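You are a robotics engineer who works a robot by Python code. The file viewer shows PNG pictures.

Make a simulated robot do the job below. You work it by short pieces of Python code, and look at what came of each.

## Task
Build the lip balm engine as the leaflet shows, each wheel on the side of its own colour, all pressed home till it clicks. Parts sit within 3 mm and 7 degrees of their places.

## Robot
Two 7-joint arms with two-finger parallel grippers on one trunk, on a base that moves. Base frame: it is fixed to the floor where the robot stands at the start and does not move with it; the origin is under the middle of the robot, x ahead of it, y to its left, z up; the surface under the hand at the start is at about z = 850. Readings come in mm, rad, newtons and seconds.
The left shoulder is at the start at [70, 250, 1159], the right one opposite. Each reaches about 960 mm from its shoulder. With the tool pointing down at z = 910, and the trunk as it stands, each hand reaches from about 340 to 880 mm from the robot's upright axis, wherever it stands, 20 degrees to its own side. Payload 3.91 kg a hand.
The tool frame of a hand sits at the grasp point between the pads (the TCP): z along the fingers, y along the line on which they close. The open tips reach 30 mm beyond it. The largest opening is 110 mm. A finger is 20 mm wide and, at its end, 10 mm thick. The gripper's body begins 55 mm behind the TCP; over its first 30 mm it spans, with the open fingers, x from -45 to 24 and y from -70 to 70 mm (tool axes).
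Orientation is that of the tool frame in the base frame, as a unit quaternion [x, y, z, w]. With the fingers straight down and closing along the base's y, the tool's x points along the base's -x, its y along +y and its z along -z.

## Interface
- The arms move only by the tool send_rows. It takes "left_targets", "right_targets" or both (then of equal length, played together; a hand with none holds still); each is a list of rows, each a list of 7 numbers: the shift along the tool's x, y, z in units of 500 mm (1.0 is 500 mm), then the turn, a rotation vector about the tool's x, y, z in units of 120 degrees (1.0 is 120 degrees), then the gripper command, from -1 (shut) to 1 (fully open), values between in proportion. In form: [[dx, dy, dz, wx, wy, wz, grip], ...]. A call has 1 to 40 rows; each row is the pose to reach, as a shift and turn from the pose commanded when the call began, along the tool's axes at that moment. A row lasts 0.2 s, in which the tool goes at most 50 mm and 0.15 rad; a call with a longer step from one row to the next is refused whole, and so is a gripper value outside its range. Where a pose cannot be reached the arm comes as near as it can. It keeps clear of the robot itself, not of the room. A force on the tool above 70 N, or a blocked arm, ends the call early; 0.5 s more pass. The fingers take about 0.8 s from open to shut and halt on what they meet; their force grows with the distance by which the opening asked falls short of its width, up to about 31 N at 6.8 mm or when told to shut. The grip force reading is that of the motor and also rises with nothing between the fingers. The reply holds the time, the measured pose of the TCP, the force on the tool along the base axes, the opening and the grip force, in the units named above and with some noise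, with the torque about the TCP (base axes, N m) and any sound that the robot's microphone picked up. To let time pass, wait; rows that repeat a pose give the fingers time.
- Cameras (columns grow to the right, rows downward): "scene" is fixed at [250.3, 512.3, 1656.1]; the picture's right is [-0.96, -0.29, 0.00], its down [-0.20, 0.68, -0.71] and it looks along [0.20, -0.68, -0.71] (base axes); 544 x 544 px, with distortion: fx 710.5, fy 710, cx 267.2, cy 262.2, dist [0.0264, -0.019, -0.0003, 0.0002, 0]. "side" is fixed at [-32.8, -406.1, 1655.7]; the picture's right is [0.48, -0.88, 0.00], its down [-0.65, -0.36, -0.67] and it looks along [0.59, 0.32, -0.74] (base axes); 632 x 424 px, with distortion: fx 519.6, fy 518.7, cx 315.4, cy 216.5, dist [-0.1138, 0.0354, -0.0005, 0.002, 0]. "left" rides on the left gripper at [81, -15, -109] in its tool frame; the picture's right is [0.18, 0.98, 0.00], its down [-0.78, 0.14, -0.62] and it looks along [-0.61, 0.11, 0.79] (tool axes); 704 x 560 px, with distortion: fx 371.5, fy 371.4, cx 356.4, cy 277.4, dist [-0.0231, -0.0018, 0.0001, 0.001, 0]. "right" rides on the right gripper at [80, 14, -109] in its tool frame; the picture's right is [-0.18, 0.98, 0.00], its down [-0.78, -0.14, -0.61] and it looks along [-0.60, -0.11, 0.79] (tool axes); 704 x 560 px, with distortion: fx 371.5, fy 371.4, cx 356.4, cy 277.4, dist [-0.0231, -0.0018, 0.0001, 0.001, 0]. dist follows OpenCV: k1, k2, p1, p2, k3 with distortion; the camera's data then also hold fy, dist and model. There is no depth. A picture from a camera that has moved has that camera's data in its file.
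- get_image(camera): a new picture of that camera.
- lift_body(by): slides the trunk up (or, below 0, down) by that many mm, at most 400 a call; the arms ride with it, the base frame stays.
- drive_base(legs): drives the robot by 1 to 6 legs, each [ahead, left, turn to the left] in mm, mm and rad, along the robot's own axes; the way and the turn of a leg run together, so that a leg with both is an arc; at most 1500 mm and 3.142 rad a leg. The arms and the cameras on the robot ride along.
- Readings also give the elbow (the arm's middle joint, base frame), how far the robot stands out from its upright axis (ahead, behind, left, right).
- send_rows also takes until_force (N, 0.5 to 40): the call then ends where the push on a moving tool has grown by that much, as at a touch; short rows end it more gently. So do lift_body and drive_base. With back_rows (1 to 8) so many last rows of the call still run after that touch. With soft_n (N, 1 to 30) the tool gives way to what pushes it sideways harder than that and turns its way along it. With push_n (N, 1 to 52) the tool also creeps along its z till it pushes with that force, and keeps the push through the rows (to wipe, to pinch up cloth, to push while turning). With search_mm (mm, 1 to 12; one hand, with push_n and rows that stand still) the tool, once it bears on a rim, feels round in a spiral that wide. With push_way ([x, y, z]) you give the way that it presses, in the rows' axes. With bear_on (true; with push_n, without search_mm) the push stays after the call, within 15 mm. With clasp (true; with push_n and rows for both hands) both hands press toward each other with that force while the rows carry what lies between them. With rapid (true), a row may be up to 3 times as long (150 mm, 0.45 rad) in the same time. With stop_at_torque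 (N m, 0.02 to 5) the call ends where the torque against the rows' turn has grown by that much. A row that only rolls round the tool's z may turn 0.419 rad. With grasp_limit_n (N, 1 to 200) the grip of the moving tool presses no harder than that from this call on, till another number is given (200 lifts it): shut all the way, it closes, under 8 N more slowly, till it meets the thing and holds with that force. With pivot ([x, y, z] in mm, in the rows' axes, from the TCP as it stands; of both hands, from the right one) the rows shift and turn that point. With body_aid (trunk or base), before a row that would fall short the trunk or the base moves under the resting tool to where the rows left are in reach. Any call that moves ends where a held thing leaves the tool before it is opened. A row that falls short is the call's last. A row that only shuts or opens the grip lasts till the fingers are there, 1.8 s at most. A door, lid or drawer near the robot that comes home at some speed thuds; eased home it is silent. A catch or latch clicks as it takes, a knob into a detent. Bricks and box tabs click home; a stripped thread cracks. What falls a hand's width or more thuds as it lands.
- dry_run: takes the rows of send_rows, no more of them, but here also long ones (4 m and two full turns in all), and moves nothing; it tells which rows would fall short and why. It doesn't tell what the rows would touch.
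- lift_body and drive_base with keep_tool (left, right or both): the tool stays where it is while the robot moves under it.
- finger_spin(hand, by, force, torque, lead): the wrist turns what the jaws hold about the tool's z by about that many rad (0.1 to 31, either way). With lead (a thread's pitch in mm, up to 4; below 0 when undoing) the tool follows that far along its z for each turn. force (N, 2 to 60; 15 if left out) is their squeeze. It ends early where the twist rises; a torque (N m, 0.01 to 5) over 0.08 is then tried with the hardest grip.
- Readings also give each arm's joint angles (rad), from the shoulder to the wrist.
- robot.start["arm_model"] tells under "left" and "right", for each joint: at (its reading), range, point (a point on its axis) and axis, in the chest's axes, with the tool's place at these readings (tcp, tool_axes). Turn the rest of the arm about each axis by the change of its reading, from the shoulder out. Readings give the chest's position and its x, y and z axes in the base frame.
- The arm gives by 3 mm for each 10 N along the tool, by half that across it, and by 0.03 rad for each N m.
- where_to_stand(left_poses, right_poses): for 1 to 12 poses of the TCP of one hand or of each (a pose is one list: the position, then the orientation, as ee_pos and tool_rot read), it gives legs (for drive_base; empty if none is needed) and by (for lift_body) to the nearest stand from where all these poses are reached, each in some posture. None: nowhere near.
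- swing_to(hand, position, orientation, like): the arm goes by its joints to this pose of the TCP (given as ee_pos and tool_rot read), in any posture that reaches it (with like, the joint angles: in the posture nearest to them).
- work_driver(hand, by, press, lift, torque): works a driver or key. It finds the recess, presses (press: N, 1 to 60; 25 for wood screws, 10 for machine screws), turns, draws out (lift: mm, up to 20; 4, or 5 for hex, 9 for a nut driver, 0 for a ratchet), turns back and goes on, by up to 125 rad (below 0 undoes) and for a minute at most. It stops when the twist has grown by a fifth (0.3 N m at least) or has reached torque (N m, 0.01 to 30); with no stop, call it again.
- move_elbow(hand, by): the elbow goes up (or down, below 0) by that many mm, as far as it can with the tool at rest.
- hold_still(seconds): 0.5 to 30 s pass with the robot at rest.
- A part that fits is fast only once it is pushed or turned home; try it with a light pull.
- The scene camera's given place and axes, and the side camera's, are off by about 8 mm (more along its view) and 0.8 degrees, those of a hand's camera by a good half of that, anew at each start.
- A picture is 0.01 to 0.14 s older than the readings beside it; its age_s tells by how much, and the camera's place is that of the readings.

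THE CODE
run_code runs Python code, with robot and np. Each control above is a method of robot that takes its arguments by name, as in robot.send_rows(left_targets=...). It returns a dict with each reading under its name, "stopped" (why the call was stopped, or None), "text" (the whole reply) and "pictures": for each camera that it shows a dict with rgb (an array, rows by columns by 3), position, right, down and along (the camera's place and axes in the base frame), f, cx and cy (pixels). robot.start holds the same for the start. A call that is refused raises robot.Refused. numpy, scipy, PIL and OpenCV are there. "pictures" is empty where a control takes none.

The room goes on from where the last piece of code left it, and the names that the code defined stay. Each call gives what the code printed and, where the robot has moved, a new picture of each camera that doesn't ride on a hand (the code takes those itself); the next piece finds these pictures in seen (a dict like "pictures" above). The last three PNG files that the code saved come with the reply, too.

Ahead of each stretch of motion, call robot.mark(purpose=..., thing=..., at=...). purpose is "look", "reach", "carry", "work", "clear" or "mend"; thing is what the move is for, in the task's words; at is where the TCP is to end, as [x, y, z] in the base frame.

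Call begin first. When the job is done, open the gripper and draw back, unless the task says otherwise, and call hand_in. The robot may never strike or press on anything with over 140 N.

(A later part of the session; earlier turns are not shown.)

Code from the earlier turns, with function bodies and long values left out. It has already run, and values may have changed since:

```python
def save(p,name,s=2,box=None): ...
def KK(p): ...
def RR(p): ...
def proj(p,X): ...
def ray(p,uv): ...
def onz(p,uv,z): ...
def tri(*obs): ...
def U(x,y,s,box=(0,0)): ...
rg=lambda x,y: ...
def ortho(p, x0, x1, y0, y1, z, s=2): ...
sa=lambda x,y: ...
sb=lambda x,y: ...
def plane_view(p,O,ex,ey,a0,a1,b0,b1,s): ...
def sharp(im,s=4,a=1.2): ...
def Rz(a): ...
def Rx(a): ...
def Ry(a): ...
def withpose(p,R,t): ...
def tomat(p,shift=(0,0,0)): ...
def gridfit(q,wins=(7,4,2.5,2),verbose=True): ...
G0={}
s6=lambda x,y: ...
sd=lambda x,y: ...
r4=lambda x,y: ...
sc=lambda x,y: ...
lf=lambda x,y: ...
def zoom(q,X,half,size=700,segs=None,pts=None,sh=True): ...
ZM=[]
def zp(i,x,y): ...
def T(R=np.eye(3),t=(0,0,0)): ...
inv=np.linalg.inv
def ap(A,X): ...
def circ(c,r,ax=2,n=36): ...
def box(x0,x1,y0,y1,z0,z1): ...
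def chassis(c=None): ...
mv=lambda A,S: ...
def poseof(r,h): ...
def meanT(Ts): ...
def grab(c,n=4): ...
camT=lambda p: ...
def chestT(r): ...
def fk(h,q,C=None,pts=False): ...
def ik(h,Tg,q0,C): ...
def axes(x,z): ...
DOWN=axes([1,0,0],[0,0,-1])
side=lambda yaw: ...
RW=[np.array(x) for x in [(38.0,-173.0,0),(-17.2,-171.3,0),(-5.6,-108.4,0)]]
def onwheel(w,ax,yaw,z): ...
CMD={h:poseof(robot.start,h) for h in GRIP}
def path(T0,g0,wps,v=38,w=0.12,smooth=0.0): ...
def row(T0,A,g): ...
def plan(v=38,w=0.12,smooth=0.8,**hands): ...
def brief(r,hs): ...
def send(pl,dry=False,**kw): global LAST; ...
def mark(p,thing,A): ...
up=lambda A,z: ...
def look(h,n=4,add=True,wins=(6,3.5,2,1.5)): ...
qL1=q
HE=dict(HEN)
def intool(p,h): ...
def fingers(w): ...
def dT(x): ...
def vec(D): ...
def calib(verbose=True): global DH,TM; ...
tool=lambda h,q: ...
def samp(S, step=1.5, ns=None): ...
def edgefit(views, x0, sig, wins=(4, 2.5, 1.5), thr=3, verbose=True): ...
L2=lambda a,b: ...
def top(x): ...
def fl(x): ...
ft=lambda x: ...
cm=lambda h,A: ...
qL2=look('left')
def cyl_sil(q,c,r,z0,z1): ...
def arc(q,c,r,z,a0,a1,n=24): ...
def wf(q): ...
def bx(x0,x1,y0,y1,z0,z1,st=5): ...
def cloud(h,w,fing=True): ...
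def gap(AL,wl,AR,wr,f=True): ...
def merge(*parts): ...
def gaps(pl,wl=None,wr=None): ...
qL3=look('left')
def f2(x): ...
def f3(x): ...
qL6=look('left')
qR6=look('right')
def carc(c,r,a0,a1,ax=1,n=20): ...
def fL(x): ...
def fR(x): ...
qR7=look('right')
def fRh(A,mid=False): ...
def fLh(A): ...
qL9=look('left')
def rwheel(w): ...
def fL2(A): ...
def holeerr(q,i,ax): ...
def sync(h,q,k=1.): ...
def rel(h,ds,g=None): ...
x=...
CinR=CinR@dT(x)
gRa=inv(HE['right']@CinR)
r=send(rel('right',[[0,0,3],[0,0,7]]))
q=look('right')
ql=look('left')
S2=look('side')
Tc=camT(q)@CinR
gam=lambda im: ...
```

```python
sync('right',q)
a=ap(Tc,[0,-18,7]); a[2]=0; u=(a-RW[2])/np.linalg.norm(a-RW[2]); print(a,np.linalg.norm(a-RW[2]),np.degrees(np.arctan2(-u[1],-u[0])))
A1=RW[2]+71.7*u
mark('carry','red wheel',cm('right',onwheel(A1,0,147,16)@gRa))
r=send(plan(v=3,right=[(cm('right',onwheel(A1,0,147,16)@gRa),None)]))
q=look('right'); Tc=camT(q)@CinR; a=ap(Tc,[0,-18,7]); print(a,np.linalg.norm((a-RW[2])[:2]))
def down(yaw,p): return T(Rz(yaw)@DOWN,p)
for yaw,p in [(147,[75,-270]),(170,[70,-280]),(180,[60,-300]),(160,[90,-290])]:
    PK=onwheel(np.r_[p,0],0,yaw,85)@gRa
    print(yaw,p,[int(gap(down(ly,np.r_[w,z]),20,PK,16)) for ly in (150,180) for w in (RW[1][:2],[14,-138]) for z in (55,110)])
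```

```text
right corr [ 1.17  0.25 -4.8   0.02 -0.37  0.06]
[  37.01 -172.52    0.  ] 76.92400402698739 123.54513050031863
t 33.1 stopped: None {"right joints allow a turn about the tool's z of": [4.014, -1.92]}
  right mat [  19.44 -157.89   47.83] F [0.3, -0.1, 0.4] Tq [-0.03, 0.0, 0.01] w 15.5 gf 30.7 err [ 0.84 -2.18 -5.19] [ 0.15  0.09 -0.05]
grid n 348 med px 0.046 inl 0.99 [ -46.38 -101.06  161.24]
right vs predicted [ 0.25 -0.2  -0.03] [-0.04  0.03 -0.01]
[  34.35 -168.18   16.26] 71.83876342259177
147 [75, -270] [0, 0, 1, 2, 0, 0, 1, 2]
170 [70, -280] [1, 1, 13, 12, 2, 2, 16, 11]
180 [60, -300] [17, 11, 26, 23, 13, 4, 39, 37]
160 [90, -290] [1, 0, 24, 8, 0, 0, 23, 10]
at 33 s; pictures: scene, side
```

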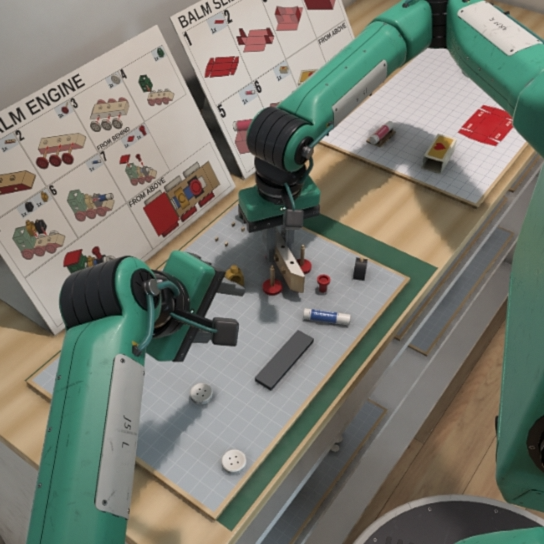

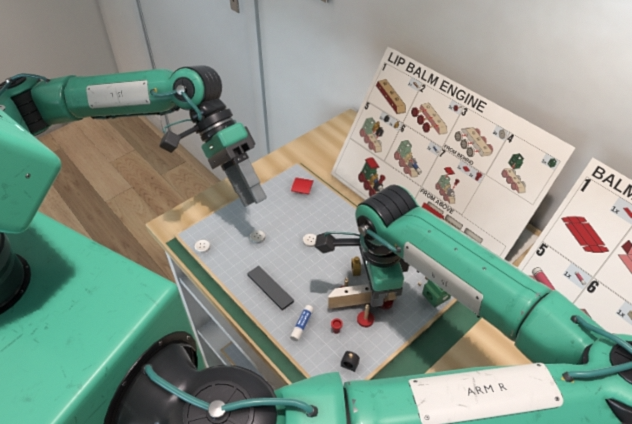

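```python
RW[0]=np.r_[a[:2],0]+.3*u
mark('clear','chassis',up(CMD['right'],44))
r=send(rel('right',[[0,0,z] for z in (4,11,19,27,35,44)]))
q=look('right'); ql=look('left'); S2=look('side'); S1=look('scene'); Tc=camT(q)@CinR; e=holeerr(q,0,0)
ZM.clear(); save(gam(np.hstack([zoom(k,RW[0]+[0,0,25],40,600,rwheel(RW[0])) for k in (S1,ql,S2)])),'a.png',1)
sync('right',q); sync('left',ql)
PK=onwheel(np.r_[55,-335,0],0,175,88)
pR=plan(v=30,right=[(up(CMD['right'],15),None),(cm('right',PK@gRa),None)])
pL=plan(v=34,w=.13,left=[(cm('left',down(180,RW[1]+[0,0,120])),None),(cm('left',down(180,RW[1]+[0,0,90])),22)])
pl=merge((pR,0),(pL,0)); gaps(pl,None,16); send(pl,dry=True)
```

```text
t 34.9 stopped: None {"right joints allow a turn about the tool's z of": [4.014, -1.92]}
  right mat [  16.18 -157.66   92.53] F [0.0, -0.4, -0.2] Tq [0.01, -0.01, 0.0] w 15.5 gf 30.9 err [-2.16 -0.88 -4.49] [ 0.25  0.04 -0.05]
grid n 441 med px 0.041 inl 1.00 [ -47.62 -101.33  206.05]
right vs predicted [-0.51 -0.61  0.62] [-0.01 -0.08 -0.07]
grid n 1032 med px 0.070 inl 0.96 [-135.2   158.46  254.68]
left vs predicted [ 0.35  1.33 -1.45] [0.   0.01 0.09]
hole-axle [-1.27  0.04 61.13] tilt deg [-0.14  0.03]
right corr [ 0.48  0.94 -3.71  0.07 -0.24  0.04]
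left corr [0.85 1.12 0.17 0.12 0.11 0.12]
gaps [96, 100, 104, 104, 99, 90, 80, 58, 36, 35]
every row is in reach
at 35 s; pictures: scene, side, a.png
```

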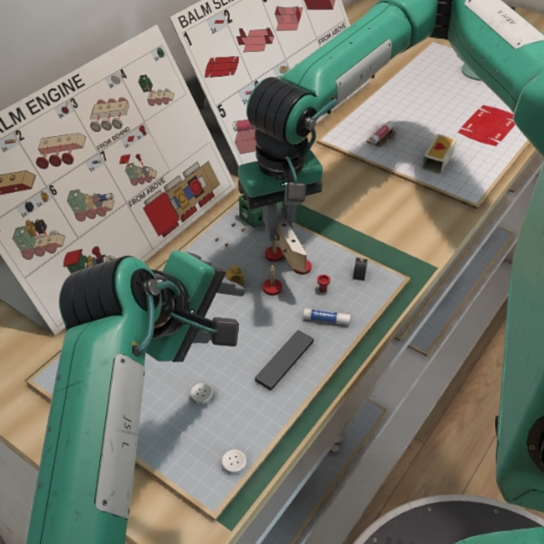

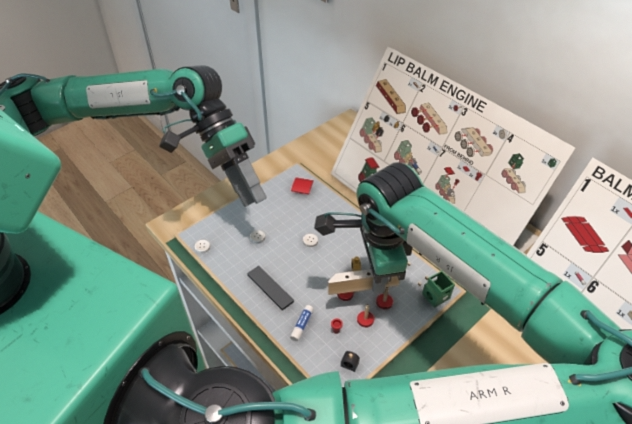

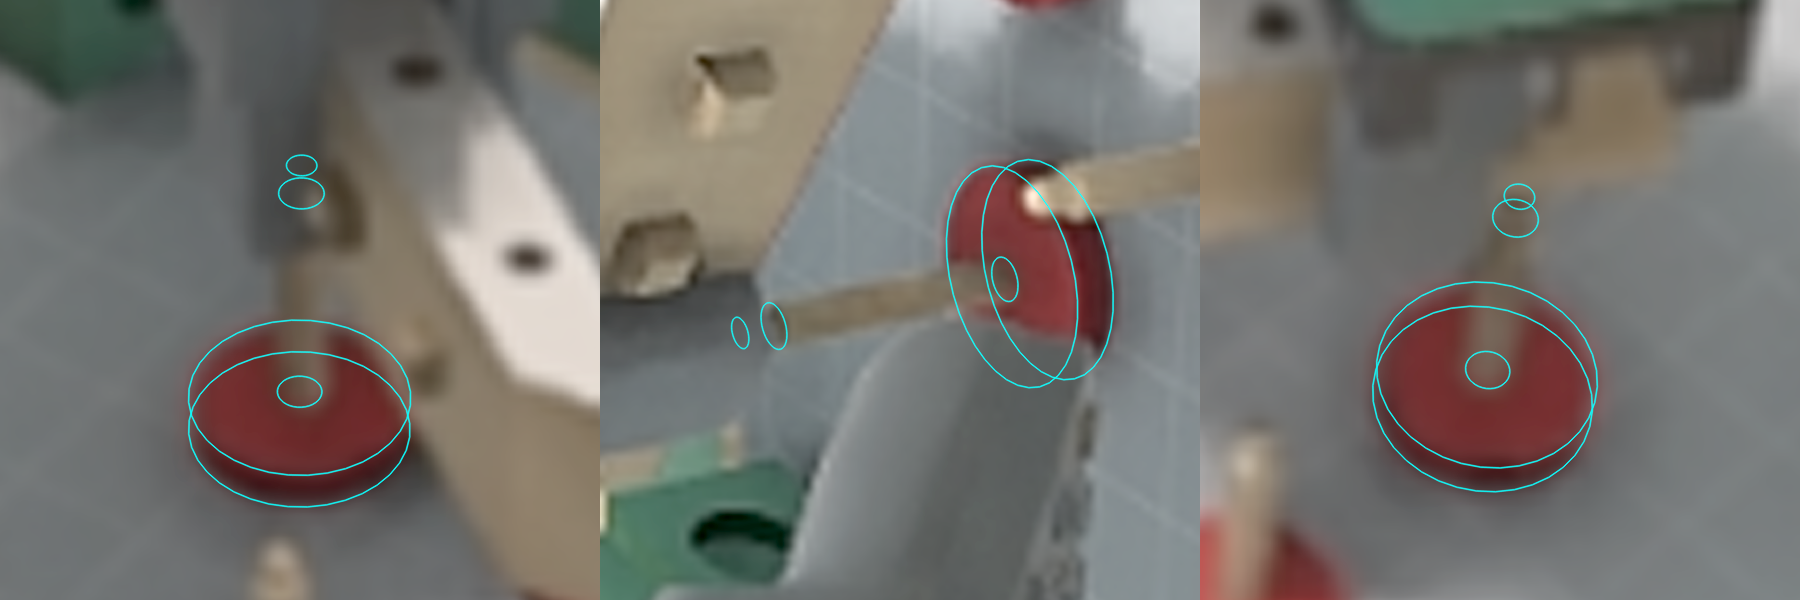

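```python
pl=merge((pR,0),(pL,1))
mark('reach','red wheel',cm('left',down(180,RW[1]+[0,0,48]))); r=send(pl)
qR10=look('right'); qL10=look('left'); calib(False); S2=look('side'); S1=look('scene')
save(np.hstack([qL10['rgb'],qR10['rgb']]),'a.png',1.3)
print(vec(inv(down(180,RW[1]+[0,0,90]))@tool('left',qL10)))
ZM.clear(); save(gam(zoom(qL10,RW[1]+[10,20,10],70,900,sum([rwheel(w) for w in RW],[]))),'b.png',1)
```

```text
t 37.6 stopped: None {"left joints allow a turn about the tool's z of": [1.047, -4.887], "right joints allow a turn about the tool's z of": [4.887, -0.873]}
  right mat [  36.39 -333.62  118.23] F [-0.5, -0.4, 0.4] Tq [0.04, 0.0, 0.0] w 15.5 gf 31.4 err [-0.19 -2.36 -5.7 ] [ 0.18  0.03 -0.1 ]
  left mat [ -16.26 -170.34   90.13] F [0.0, -0.7, -0.4] Tq [0.02, 0.01, 0.0] w 21.6 gf 0.1 err [ 1.62 -0.66  0.3 ] [0.14 0.2  0.04]
grid n 182 med px 0.046 inl 0.99 [ -47.39 -314.64  231.47]
right vs predicted [1.12 0.38 1.35] [ 0.05 -0.    0.02]
grid n 661 med px 0.070 inl 0.99 [ -92.09 -180.77  200.68]
left vs predicted [ 0.61  0.72 -0.36] [-0.05 -0.06 -0.07]
[-1.76  1.77  0.54 -0.01  0.23  0.21]
at 38 s; pictures: scene, side, a.png, b.png
```

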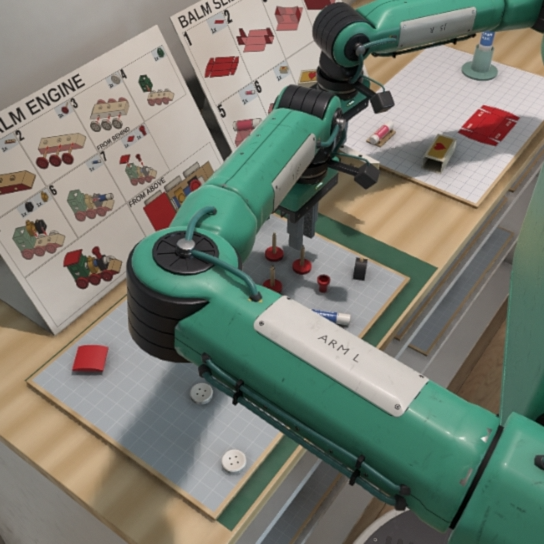

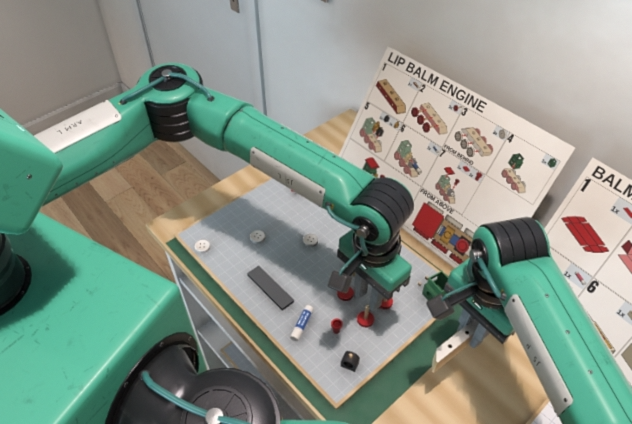

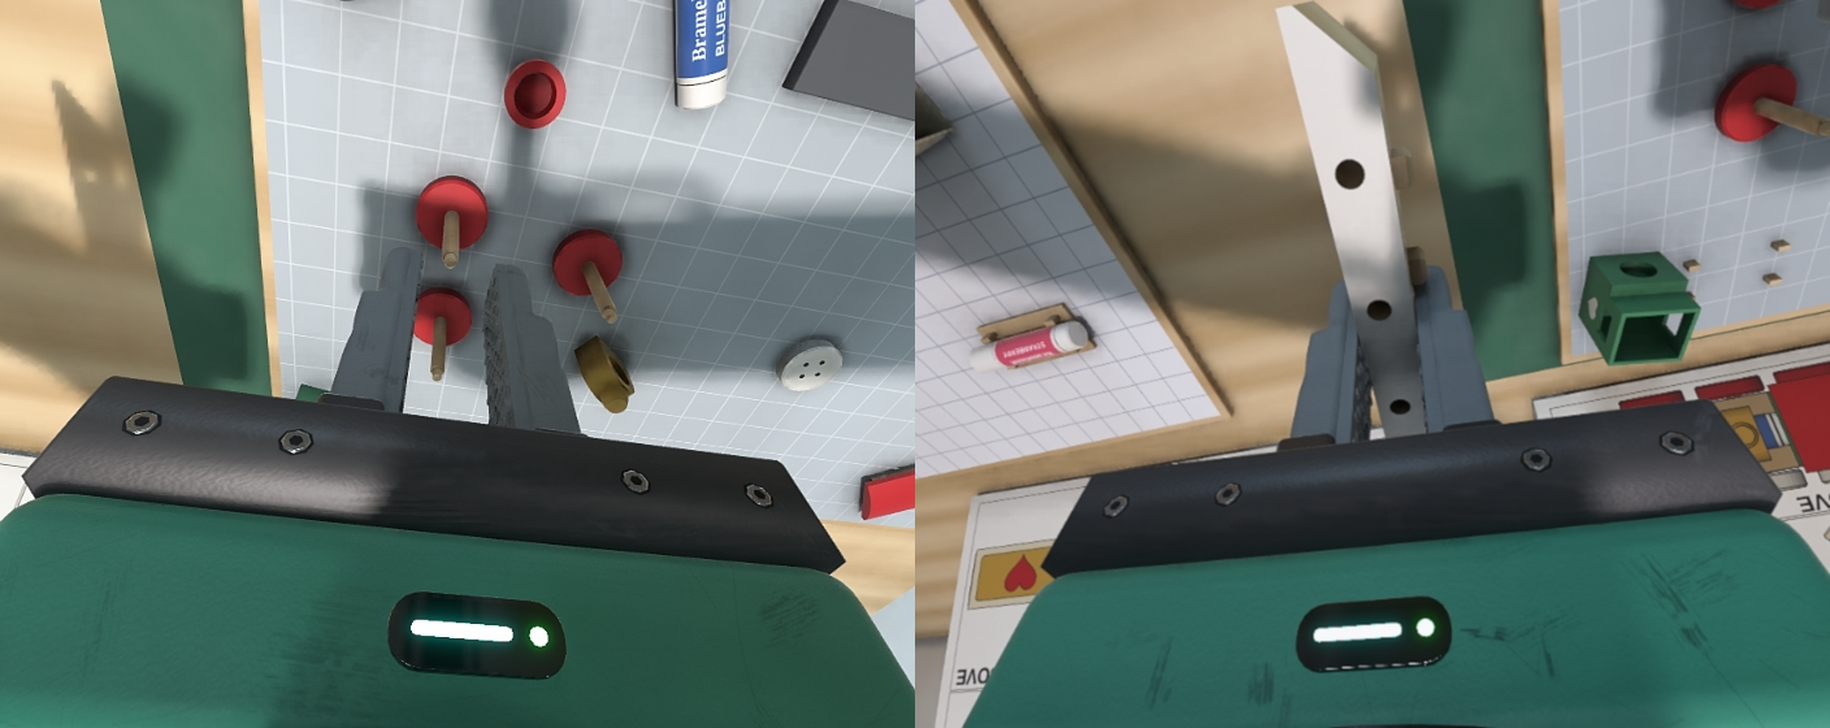

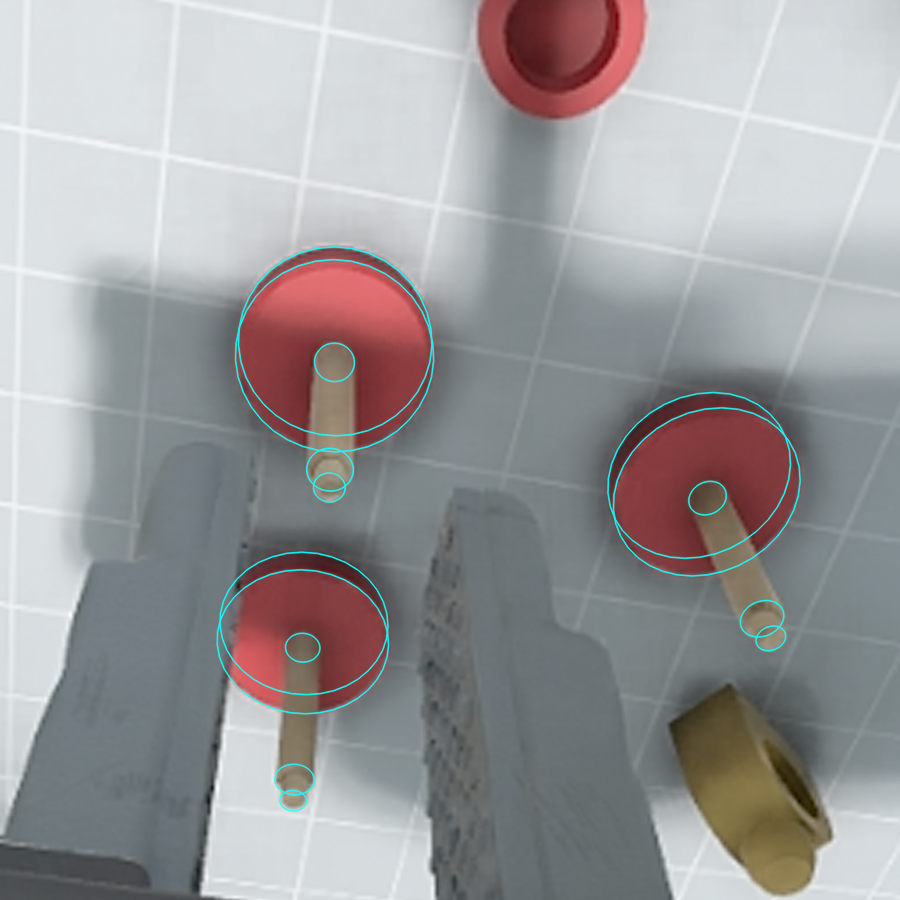

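```python
def fitrw(i,V,wins=(2.5,1.5)):
    x,E=edgefit([(q,wf(q)) for q in V],[*RW[i][:2],14.95,6.85,.85,2.96],[3,3,.02,.02,.02,.02],wins=wins); RW[i]=np.r_[x[:2],0]
fitrw(0,[qL10,qR10,S1]); fitrw(1,[qL10,S1,S2]); fitrw(2,[qL10,qL2,qL1])
print(np.linalg.norm(RW[0]-RW[2]))
sync('left',qL10); A=cm('left',down(180,RW[1]+[0,0,48]))
r=send(plan(v=14,left=[(A,16)]))
q=look('left'); d=vec(inv(down(180,RW[1]+[0,0,48]))@tool('left',q)); print(d)
assert abs(d[1])<1.5
r=send({'left':[(A,0.)]},grasp_limit_n=14)
q=look('left'); sync('left',q); qr=look('right')
def wf2(q): return lambda x:[arc(q,x,14.95,x[2]+.85,-100,100,40)]
x,E=edgefit([(q,wf2(q))],[*RW[1][:2],0],[3,3,.01],wins=(4,2,1.5)); WinL=ap(inv(camT(q)),x); print(ap(HE['left'],WinL))
ZM.clear(); save(gam(zoom(q,RW[1]+[0,0,10],40,900,rwheel(x),E[0])),'b.png',1)
```

```text
fit [  34.46 -168.34   14.94    6.85    0.85    2.96] sd [0.04 0.04 0.01 0.01 0.01 0.01] n [58, 58, 64] med 0.19
fit [ -17.11 -171.36   14.95    6.85    0.85    2.97] sd [0.05 0.04 0.01 0.01 0.01 0.01] n [63, 60, 62] med 0.18
fit [  -5.53 -108.4    14.95    6.85    0.85    2.96] sd [0.03 0.02 0.01 0.01 0.01 0.01] n [60, 61, 54] med 0.11
72.06212140488101
left corr [ 2.34 -0.38  0.52  0.14 -0.13 -0.09]
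t 39.5 stopped: None {"left joints allow a turn about the tool's z of": [1.222, -4.712]}
  left mat [ -18.5  -171.06   48.15] F [0.1, 0.7, 0.7] Tq [0.0, -0.02, -0.02] w 15.7 gf 0.1 err [1.12 0.33 0.67] [0.32 0.28 0.4 ]
grid n 444 med px 0.062 inl 0.98 [ -94.26 -183.3   160.45]
left vs predicted [ 0.33 -0.4   0.41] [-0.03  0.01 -0.  ]
[ 0.71 -0.12 -1.13 -0.02  0.31 -0.27]
t 41.0 stopped: None {'left_mean force': [0.21, 0.06, -0.07], 'right_mean force': [0.07, 0.13, -0.04], "left joints allow a turn about the tool's z of": [1.222, -4.712]}
  left mat [ -18.07 -172.6    49.85] F [-1.3, -0.2, 0.4] Tq [-0.03, 0.0, -0.03] w 5.1 gf 15.8 err [ 1.02 -1.27  2.37] [0.3  0.17 0.28]
grid n 460 med px 0.069 inl 0.97 [ -94.76 -183.91  160.17]
left vs predicted [-0.36 -1.3  -1.  ] [ 0.01 -0.06  0.  ]
left corr [ 1.66  0.28  1.73  0.19 -0.17  0.19]
grid n 177 med px 0.051 inl 1.00 [ -47.44 -315.31  231.2 ]
right vs predicted [ 1.15 -0.11  1.25] [0.05 0.   0.05]
fit [ -16.37 -171.92   -0.  ] sd [0.05 0.06 0.01] n [37] med 0.14
[-1.45  0.05 49.21]
at 41 s; pictures: scene, side, b.png
```

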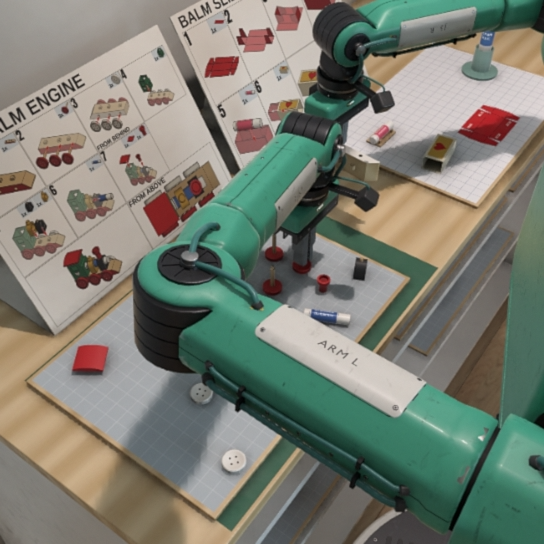

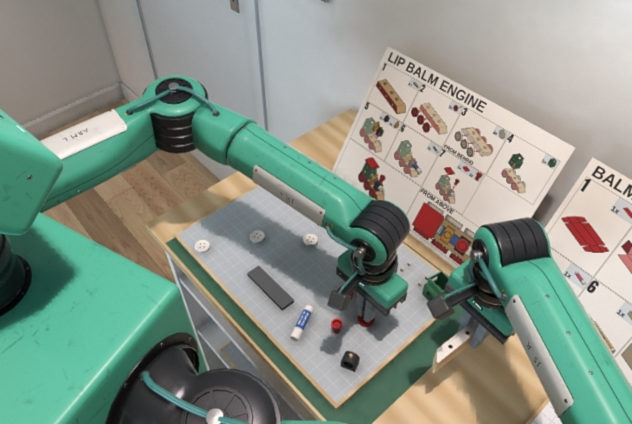

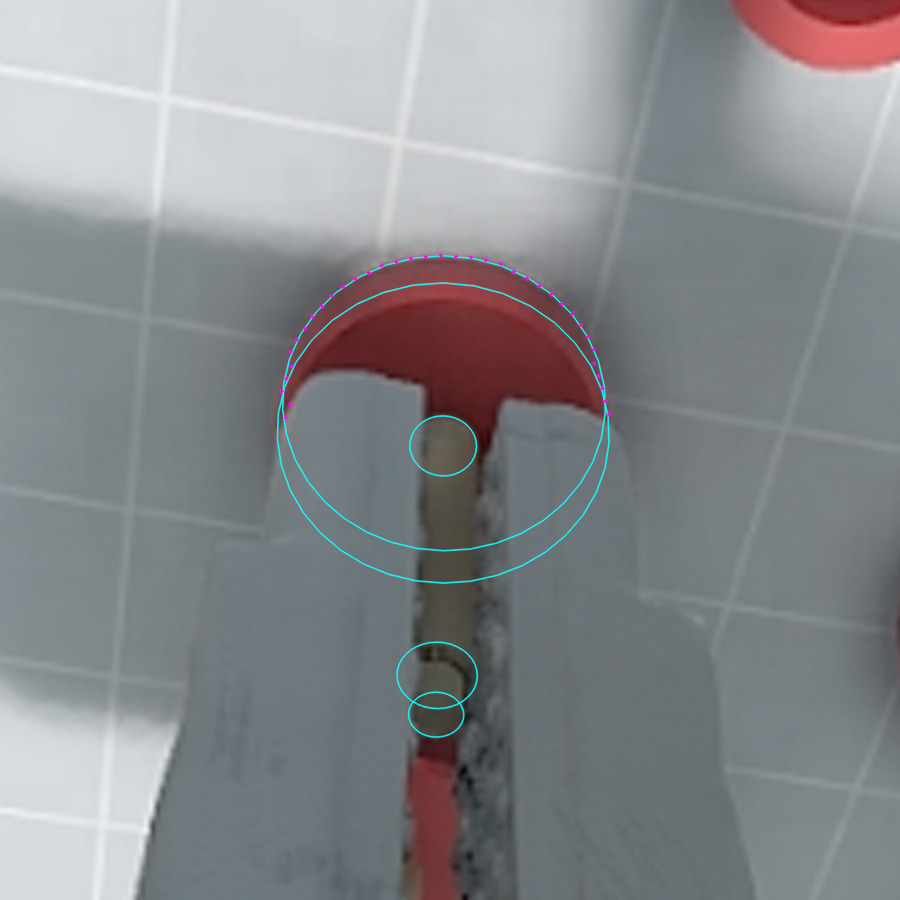

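```python
M=(RW[0]+RW[2])/2
gW=inv(T(Rz(180),x))@tool('left',q)
W=lambda p,yaw,z:cm('left',T(Rz(yaw),[p[0],p[1],z])@gW)
mark('carry','red wheel',W(M,168,0))
r=send(plan(v=12,left=[(W(x,180,6),None),(W(M,168,6),None),(W(M,168,2.5),None)]))
q=look('left'); sync('left',q,.7); print(ap(camT(q),WinL)-M)
r=send(plan(v=3,left=[(W(M,168,0),None)]))
q=look('left'); sync('left',q,.5); w=ap(camT(q),WinL); print(w-M)
qr=look('right')
x,E=edgefit([(q,wf2(q))],w,[3,3,.01],wins=(4,2,1.5)); print(x-M)
ZM.clear(); save(gam(np.hstack([zoom(k,M+[0,0,10],55,800,rwheel(x)+rwheel(RW[0])+rwheel(RW[2])) for k in (q,qr)])),'b.png',1)
```

```text
t 42.7 stopped: None {"left joints allow a turn about the tool's z of": [0.873, -5.061]}
  left mat [  12.22 -139.05   51.35] F [0.2, 0.3, 0.6] Tq [0.03, 0.02, 0.03] w 5.1 gf 15.7 err [ 0.19 -1.65  1.37] [0.1  0.18 0.43]
grid n 518 med px 0.059 inl 0.96 [ -65.13 -134.36  162.31]
left vs predicted [ 1.05  0.68 -0.44] [-0.04 -0.06  0.07]
left corr [ 1.24  0.76  1.34  0.09 -0.26  0.31]
[-0.85 -0.63  1.94]
t 43.5 stopped: None {"left joints allow a turn about the tool's z of": [0.873, -5.061]}
  left mat [  12.05 -138.58   48.75] F [-0.2, -0.5, -0.5] Tq [-0.01, 0.03, -0.01] w 5.1 gf 16.3 err [-0.42 -1.34  0.88] [ 0.31 -0.12 -0.03]
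grid n 489 med px 0.068 inl 0.96 [ -65.39 -133.66  159.78]
left vs predicted [ 0.45 -1.24 -0.3 ] [-0.02 -0.02 -0.  ]
left corr [ 1.09  0.72  1.29  0.22 -0.17  0.15]
[-0.1   0.33 -0.1 ]
grid n 180 med px 0.050 inl 1.00 [ -47.41 -315.4   231.29]
right vs predicted [ 1.18 -0.2   1.35] [0.07 0.   0.04]
fit [  14.36 -137.99   -0.1 ] sd [0.05 0.06 0.01] n [36] med 0.13
[-0.11  0.38 -0.1 ]
at 44 s; pictures: scene, side, b.png
```

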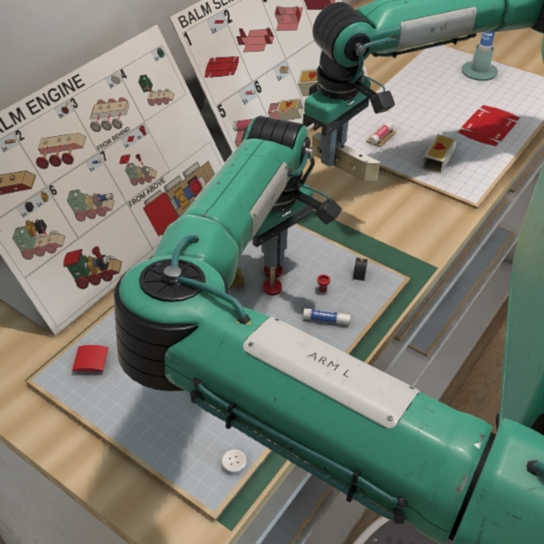

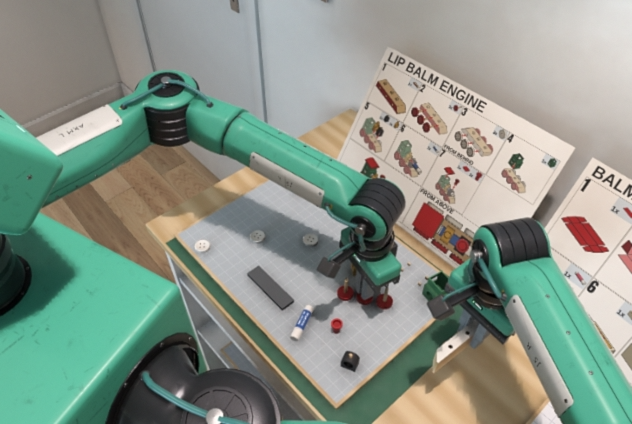

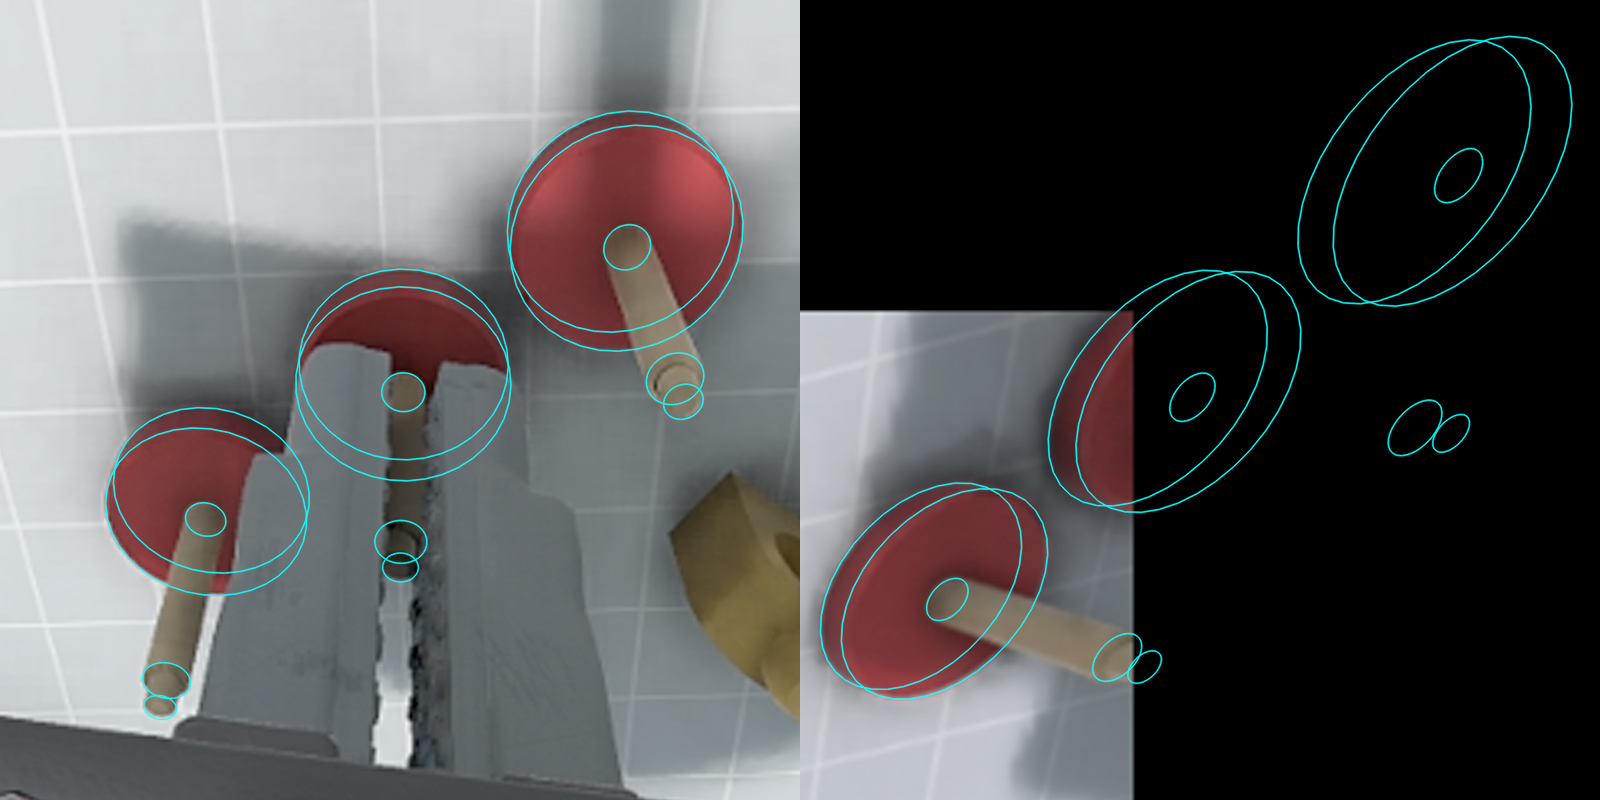

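```python
mark('clear','red wheel',up(CMD['left'],50))
r=send({'left':[(CMD['left'],15.)]})
q=look('left'); x,E=edgefit([(q,wf2(q))],[*x[:2],0],[3,3,.01],wins=(4,2,1.5)); print(x-M); RW[1]=np.r_[x[:2],0]; sync('left',q,.5)
WW=[np.array(w) for w in [(29.7,26.9,0),(-42.7,103.85,0),(-138.7,156.8,0)]]
def wwf(q): return lambda x:[arc(q,x,x[2],x[3],100,260),arc(q,x,x[2],x[4],-80,80)]
for i,V in enumerate([[qL6,qL9,qR6,qR7,G0['scene'],G0['side']],[G0['scene'],G0['side'],G0['right']],[G0['scene'],G0['side']]]):
    x,E=edgefit([(k,wwf(k)) for k in V],[*WW[i][:2],15,7,.9],[3,3,.3,.5,.3] if i==0 else [3,3,.02,.02,.02],wins=(2,1.5)); WW[i]=np.r_[x[:2],0]
ZM.clear(); save(gam(np.hstack([zoom(k,WW[0]+[0,0,4],22,600,[circ(WW[0]+[0,0,z],15) for z in (1,7)]) for k in (qL1,qL3,qL10)])),'b.png',1)
```

```text
t 44.1 stopped: None {'left_mean force': [0.24, -0.12, -0.2], 'right_mean force': [0.09, 0.05, 0.39], "left joints allow a turn about the tool's z of": [0.873, -5.061]}
  left mat [  12.   -139.02   48.35] F [-0.3, 0.3, -1.2] Tq [0.0, -0.02, -0.02] w 15.2 gf 0.1 err [-0.62 -1.74  0.48] [ 0.34 -0.01  0.08]
grid n 495 med px 0.072 inl 0.95 [ -65.29 -134.12  159.55]
left vs predicted [ 0.41 -1.32 -0.23] [-0.03 -0.03 -0.  ]
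fit [  14.11 -138.01   -0.  ] sd [0.05 0.06 0.01] n [32] med 0.11
[-0.35  0.36 -0.  ]
left corr [ 1.04  0.89  1.1   0.3  -0.17  0.07]
fit [29.84 27.08 14.91  6.96  0.96] sd [0.07 0.06 0.07 0.18 0.14] n [19, 30, 41, 40, 29, 26] med 0.13
fit [-42.92 103.81  15.     7.     0.9 ] sd [0.13 0.1  0.01 0.01 0.01] n [26, 24, 38] med 0.13
fit [-139.45  156.69   15.      7.      0.9 ] sd [0.15 0.15 0.01 0.01 0.01] n [26, 26] med 0.09
at 44 s; pictures: scene, side, b.png
```

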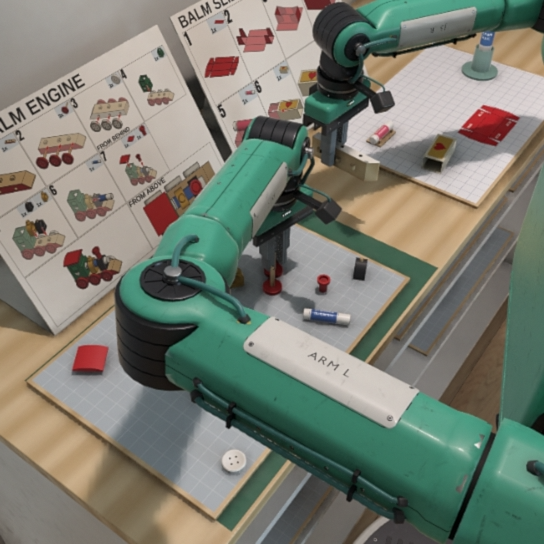

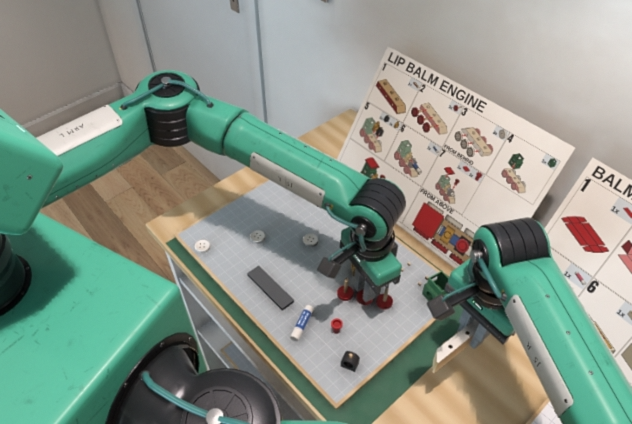

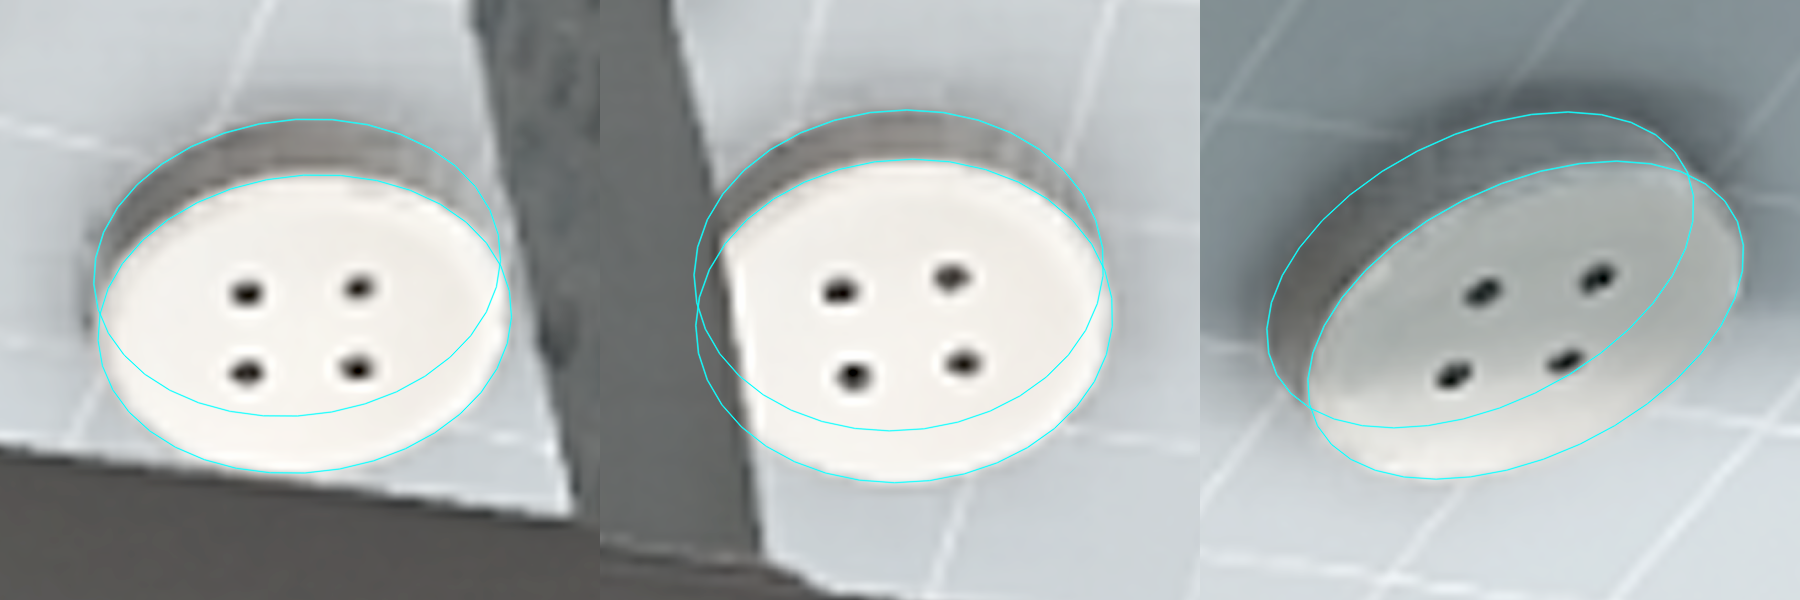

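```python
d=RW[2]-RW[0]; YAW=np.degrees(np.arctan2(d[1],d[0])); Mid=((RW[0]+RW[2])/2+RW[1])/2; print(YAW,Mid)
def rowpose(z,tilt=0): return T(Rz(YAW)@Ry(-tilt)@Rx(90),Mid+[0,0,z])@T(t=[-36,18,-7])
sync('right',qr,.5)
pL=plan(v=30,smooth=.5,left=[(up(CMD['left'],58),None),(cm('left',down(165,WW[1]+[0,0,90])),42),(cm('left',down(165,WW[1]+[0,0,55])),None)])
pR=plan(v=30,right=[(cm('right',rowpose(80,1)@gRa),None),(cm('right',rowpose(55,1)@gRa),None)])
pl=merge((pL,0),(pR,5)); gaps(pl,None,16); send(pl,dry=True)
mark('carry','chassis onto red wheels',pl['right'][-1][0]); r=send(pl)
q=look('right'); ql=look('left'); calib(False)
def errs(q):
    A=camT(q)@CinR; E_=np.array([ap(A,[36*i,-18,7])-RW[i] for i in range(3)]); print('errs\n',E_,'tilt',np.degrees(A[:2,1])); return E_
x,E=edgefit([(q,lambda x:fRh(camT(q)@CinR@dT(x),True))],[0]*6,[2,2,.1,.05,.05,2],wins=(3,1.5))
errs(q); sync('right',q)
r=send(plan(v=4,right=[(cm('right',rowpose(51.8,1)@gRa),None)]))
q=look('right'); errs(q); sync('right',q,.5)
```

```text
123.70777844510154 [  14.29 -138.19    0.  ]
right corr [ 0.82  1.75 -4.54  0.2  -0.16  0.02]
gaps [63, 62, 75, 101, 128, 143, 148, 154, 147, 140, 135, 119, 101, 83, 77]
every row is in reach
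t 47.6 stopped: None {"left joints allow a turn about the tool's z of": [0.698, -5.236], "right joints allow a turn about the tool's z of": [3.665, -2.269]}
  left mat [-43.99 103.65  57.25] F [0.5, 0.1, -0.1] Tq [0.0, 0.0, 0.0] w 41.7 gf 0.0 err [-0.71 -1.12  3.36] [0.23 0.01 0.26]
  right mat [  25.56 -152.27   86.85] F [-0.9, -1.1, 0.1] Tq [0.01, -0.04, -0.03] w 15.5 gf 31.6 err [-0.9  -1.4  -4.62] [ 0.09 -0.22 -0.22]
grid n 484 med px 0.046 inl 0.99 [-10.18 -76.91 202.29]
right vs predicted [-1.13  0.15  0.34] [0.   0.05 0.04]
grid n 470 med px 0.067 inl 0.91 [-121.63  113.04  166.94]
left vs predicted [ 0.78 -1.16 -0.11] [0.01 0.09 0.11]
fit [0.27 0.2  0.04 0.   0.03 0.37] sd [0.11 0.11 0.03 0.03 0.02 0.13] n [135] med 0.10
errs
 [[ 1.57  0.13 55.44]
 [ 1.99 -0.22 56.03]
 [ 1.71  0.14 56.62]] tilt [ 0.44 -0.83]
right corr [ 1.97  0.41 -4.54  0.3  -0.1  -0.08]
t 48.3 stopped: None {"right joints allow a turn about the tool's z of": [3.665, -2.269]}
  right mat [  24.05 -152.43   83.28] F [0.2, 0.2, 0.1] Tq [0.0, 0.01, -0.01] w 15.5 gf 30.9 err [-0.79 -1.82 -5.  ] [ 0.1   0.09 -0.29]
grid n 482 med px 0.050 inl 0.99 [-11.93 -76.37 199.07]
right vs predicted [-1.31  0.87  0.77] [0.02 0.14 0.1 ]
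errs
 [[-0.81  0.16 52.34]
 [-0.41 -0.21 52.91]
 [-0.71  0.14 53.49]] tilt [ 0.72 -0.62]
right corr [ 1.93  0.61 -4.54  0.18 -0.06 -0.1 ]
at 48 s; pictures: scene, side
```

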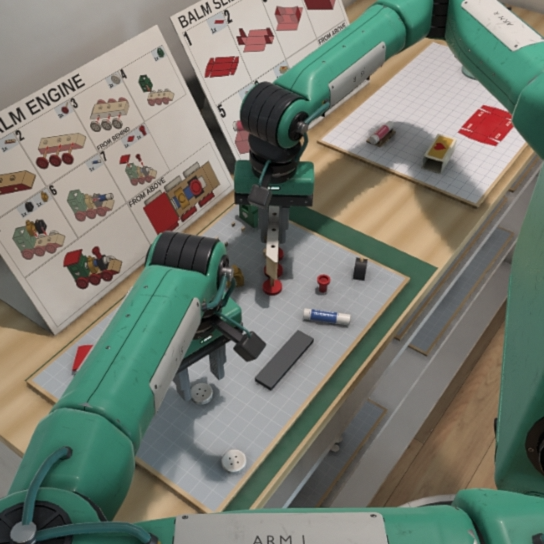

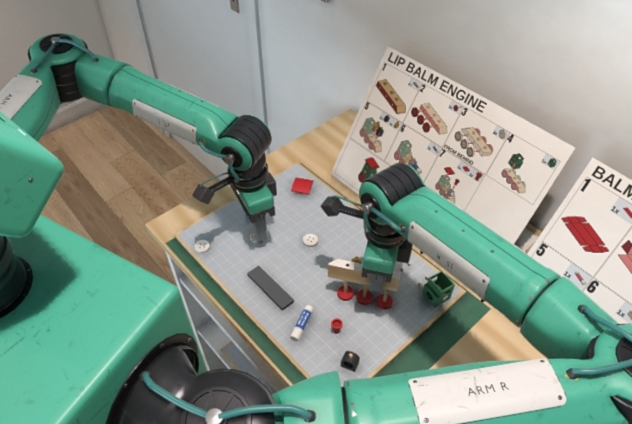

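```python
mark('work','red wheels',cm('right',rowpose(8)@gRa))
r=send({'right':[(cm('right',rowpose(z,1)@gRa),0.) for z in [51,49.5,48,46.5,45.5,44.7,44,43.3,42.5,41.5,40]]},until_force=5)
q=look('right'); E_=errs(q)
S1=look('scene');S2=look('side');Tc=camT(q)@CinR
ZM.clear(); save(gam(np.hstack([zoom(k,Mid+[0,0,35],65,800,mv(Tc,chassis())+sum([rwheel(w) for w in RW],[])) for k in (S1,S2)])),'b.png',1)
```

```text
t 50.8 stopped: None {"right joints allow a turn about the tool's z of": [3.665, -2.269]}
  right mat [  25.65 -151.86   71.38] F [-1.0, 0.0, 0.4] Tq [0.02, -0.02, 0.01] w 15.5 gf 31.3 err [ 0.7  -1.83 -5.11] [ 0.23 -0.1  -0.31]
grid n 471 med px 0.048 inl 0.99 [-11.56 -76.66 186.83]
right vs predicted [-2.25  0.45  0.13] [0.01 0.03 0.03]
errs
 [[-0.14  0.4  39.86]
 [ 0.26  0.03 40.5 ]
 [-0.04  0.38 41.14]] tilt [ 0.6  -0.83]
at 51 s; pictures: scene, side, b.png
```

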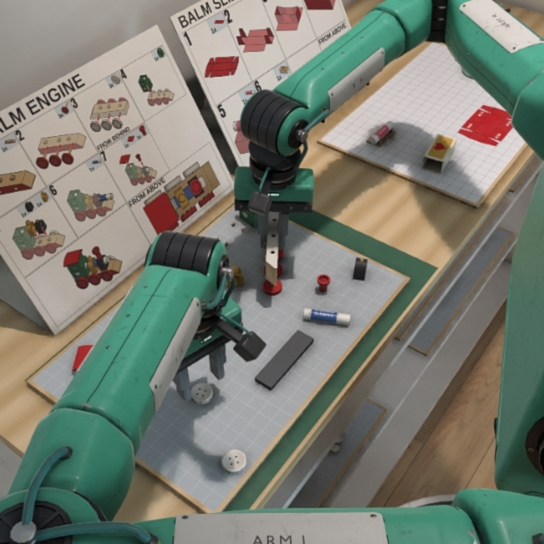

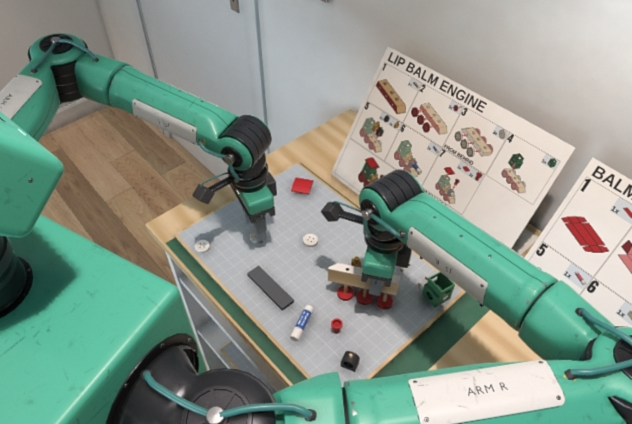

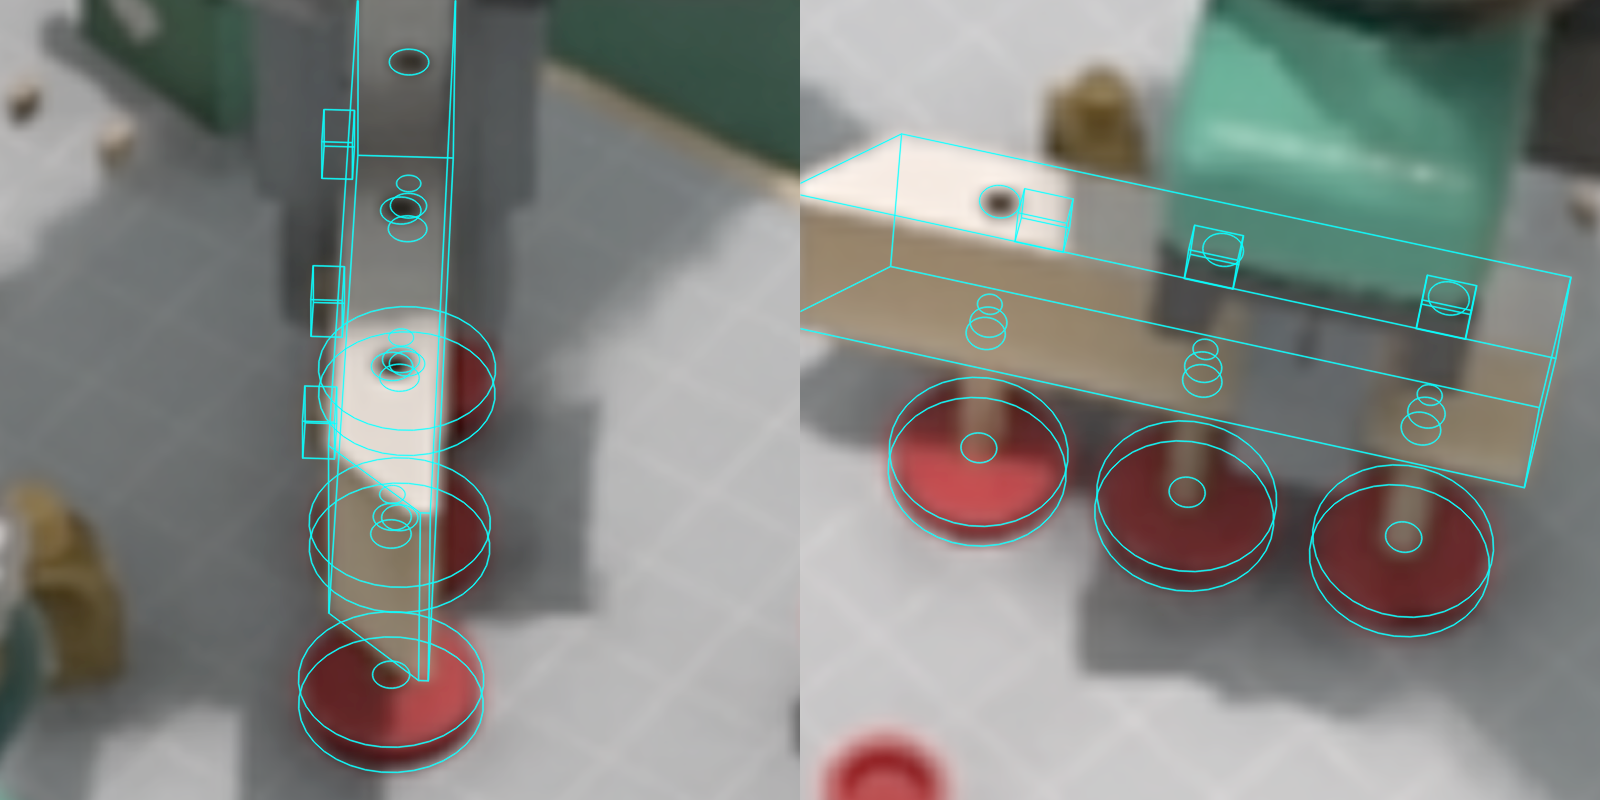

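```python
sync('right',q,.3)
r=send({'right':[(cm('right',rowpose(z,t)@gRa),0.) for z,t in [(37,.5),(32,0),(27,0),(22,0),(17,0),(13,0),(10,0),(8.5,0),(7,0)]]},until_force=6)
q=look('right'); E_=errs(q); Tc=camT(q)@CinR
ZM.clear(); save(gam(zoom(q,ap(Tc,[45,10,8]),60,900,mv(Tc,chassis()))),'b.png',1)
```

```text
right corr [ 1.98  0.58 -4.73  0.17 -0.07 -0.11]
t 53.0 stopped: None {"right joints allow a turn about the tool's z of": [3.665, -2.269]}
  right mat [  23.57 -152.28   38.68] F [0.6, 0.4, 0.1] Tq [-0.03, -0.04, 0.0] w 15.5 gf 30.8 err [-1.19 -2.19 -5.26] [ 0.49 -0.02 -0.32]
grid n 385 med px 0.058 inl 0.99 [-12.84 -75.03 153.54]
right vs predicted [-0.18  0.46  0.3 ] [-0.08 -0.04  0.  ]
errs
 [[-0.45  0.6   7.78]
 [-0.05  0.24  7.99]
 [-0.35  0.59  8.21]] tilt [ 0.21 -0.27]
at 53 s; pictures: scene, side, b.png
```

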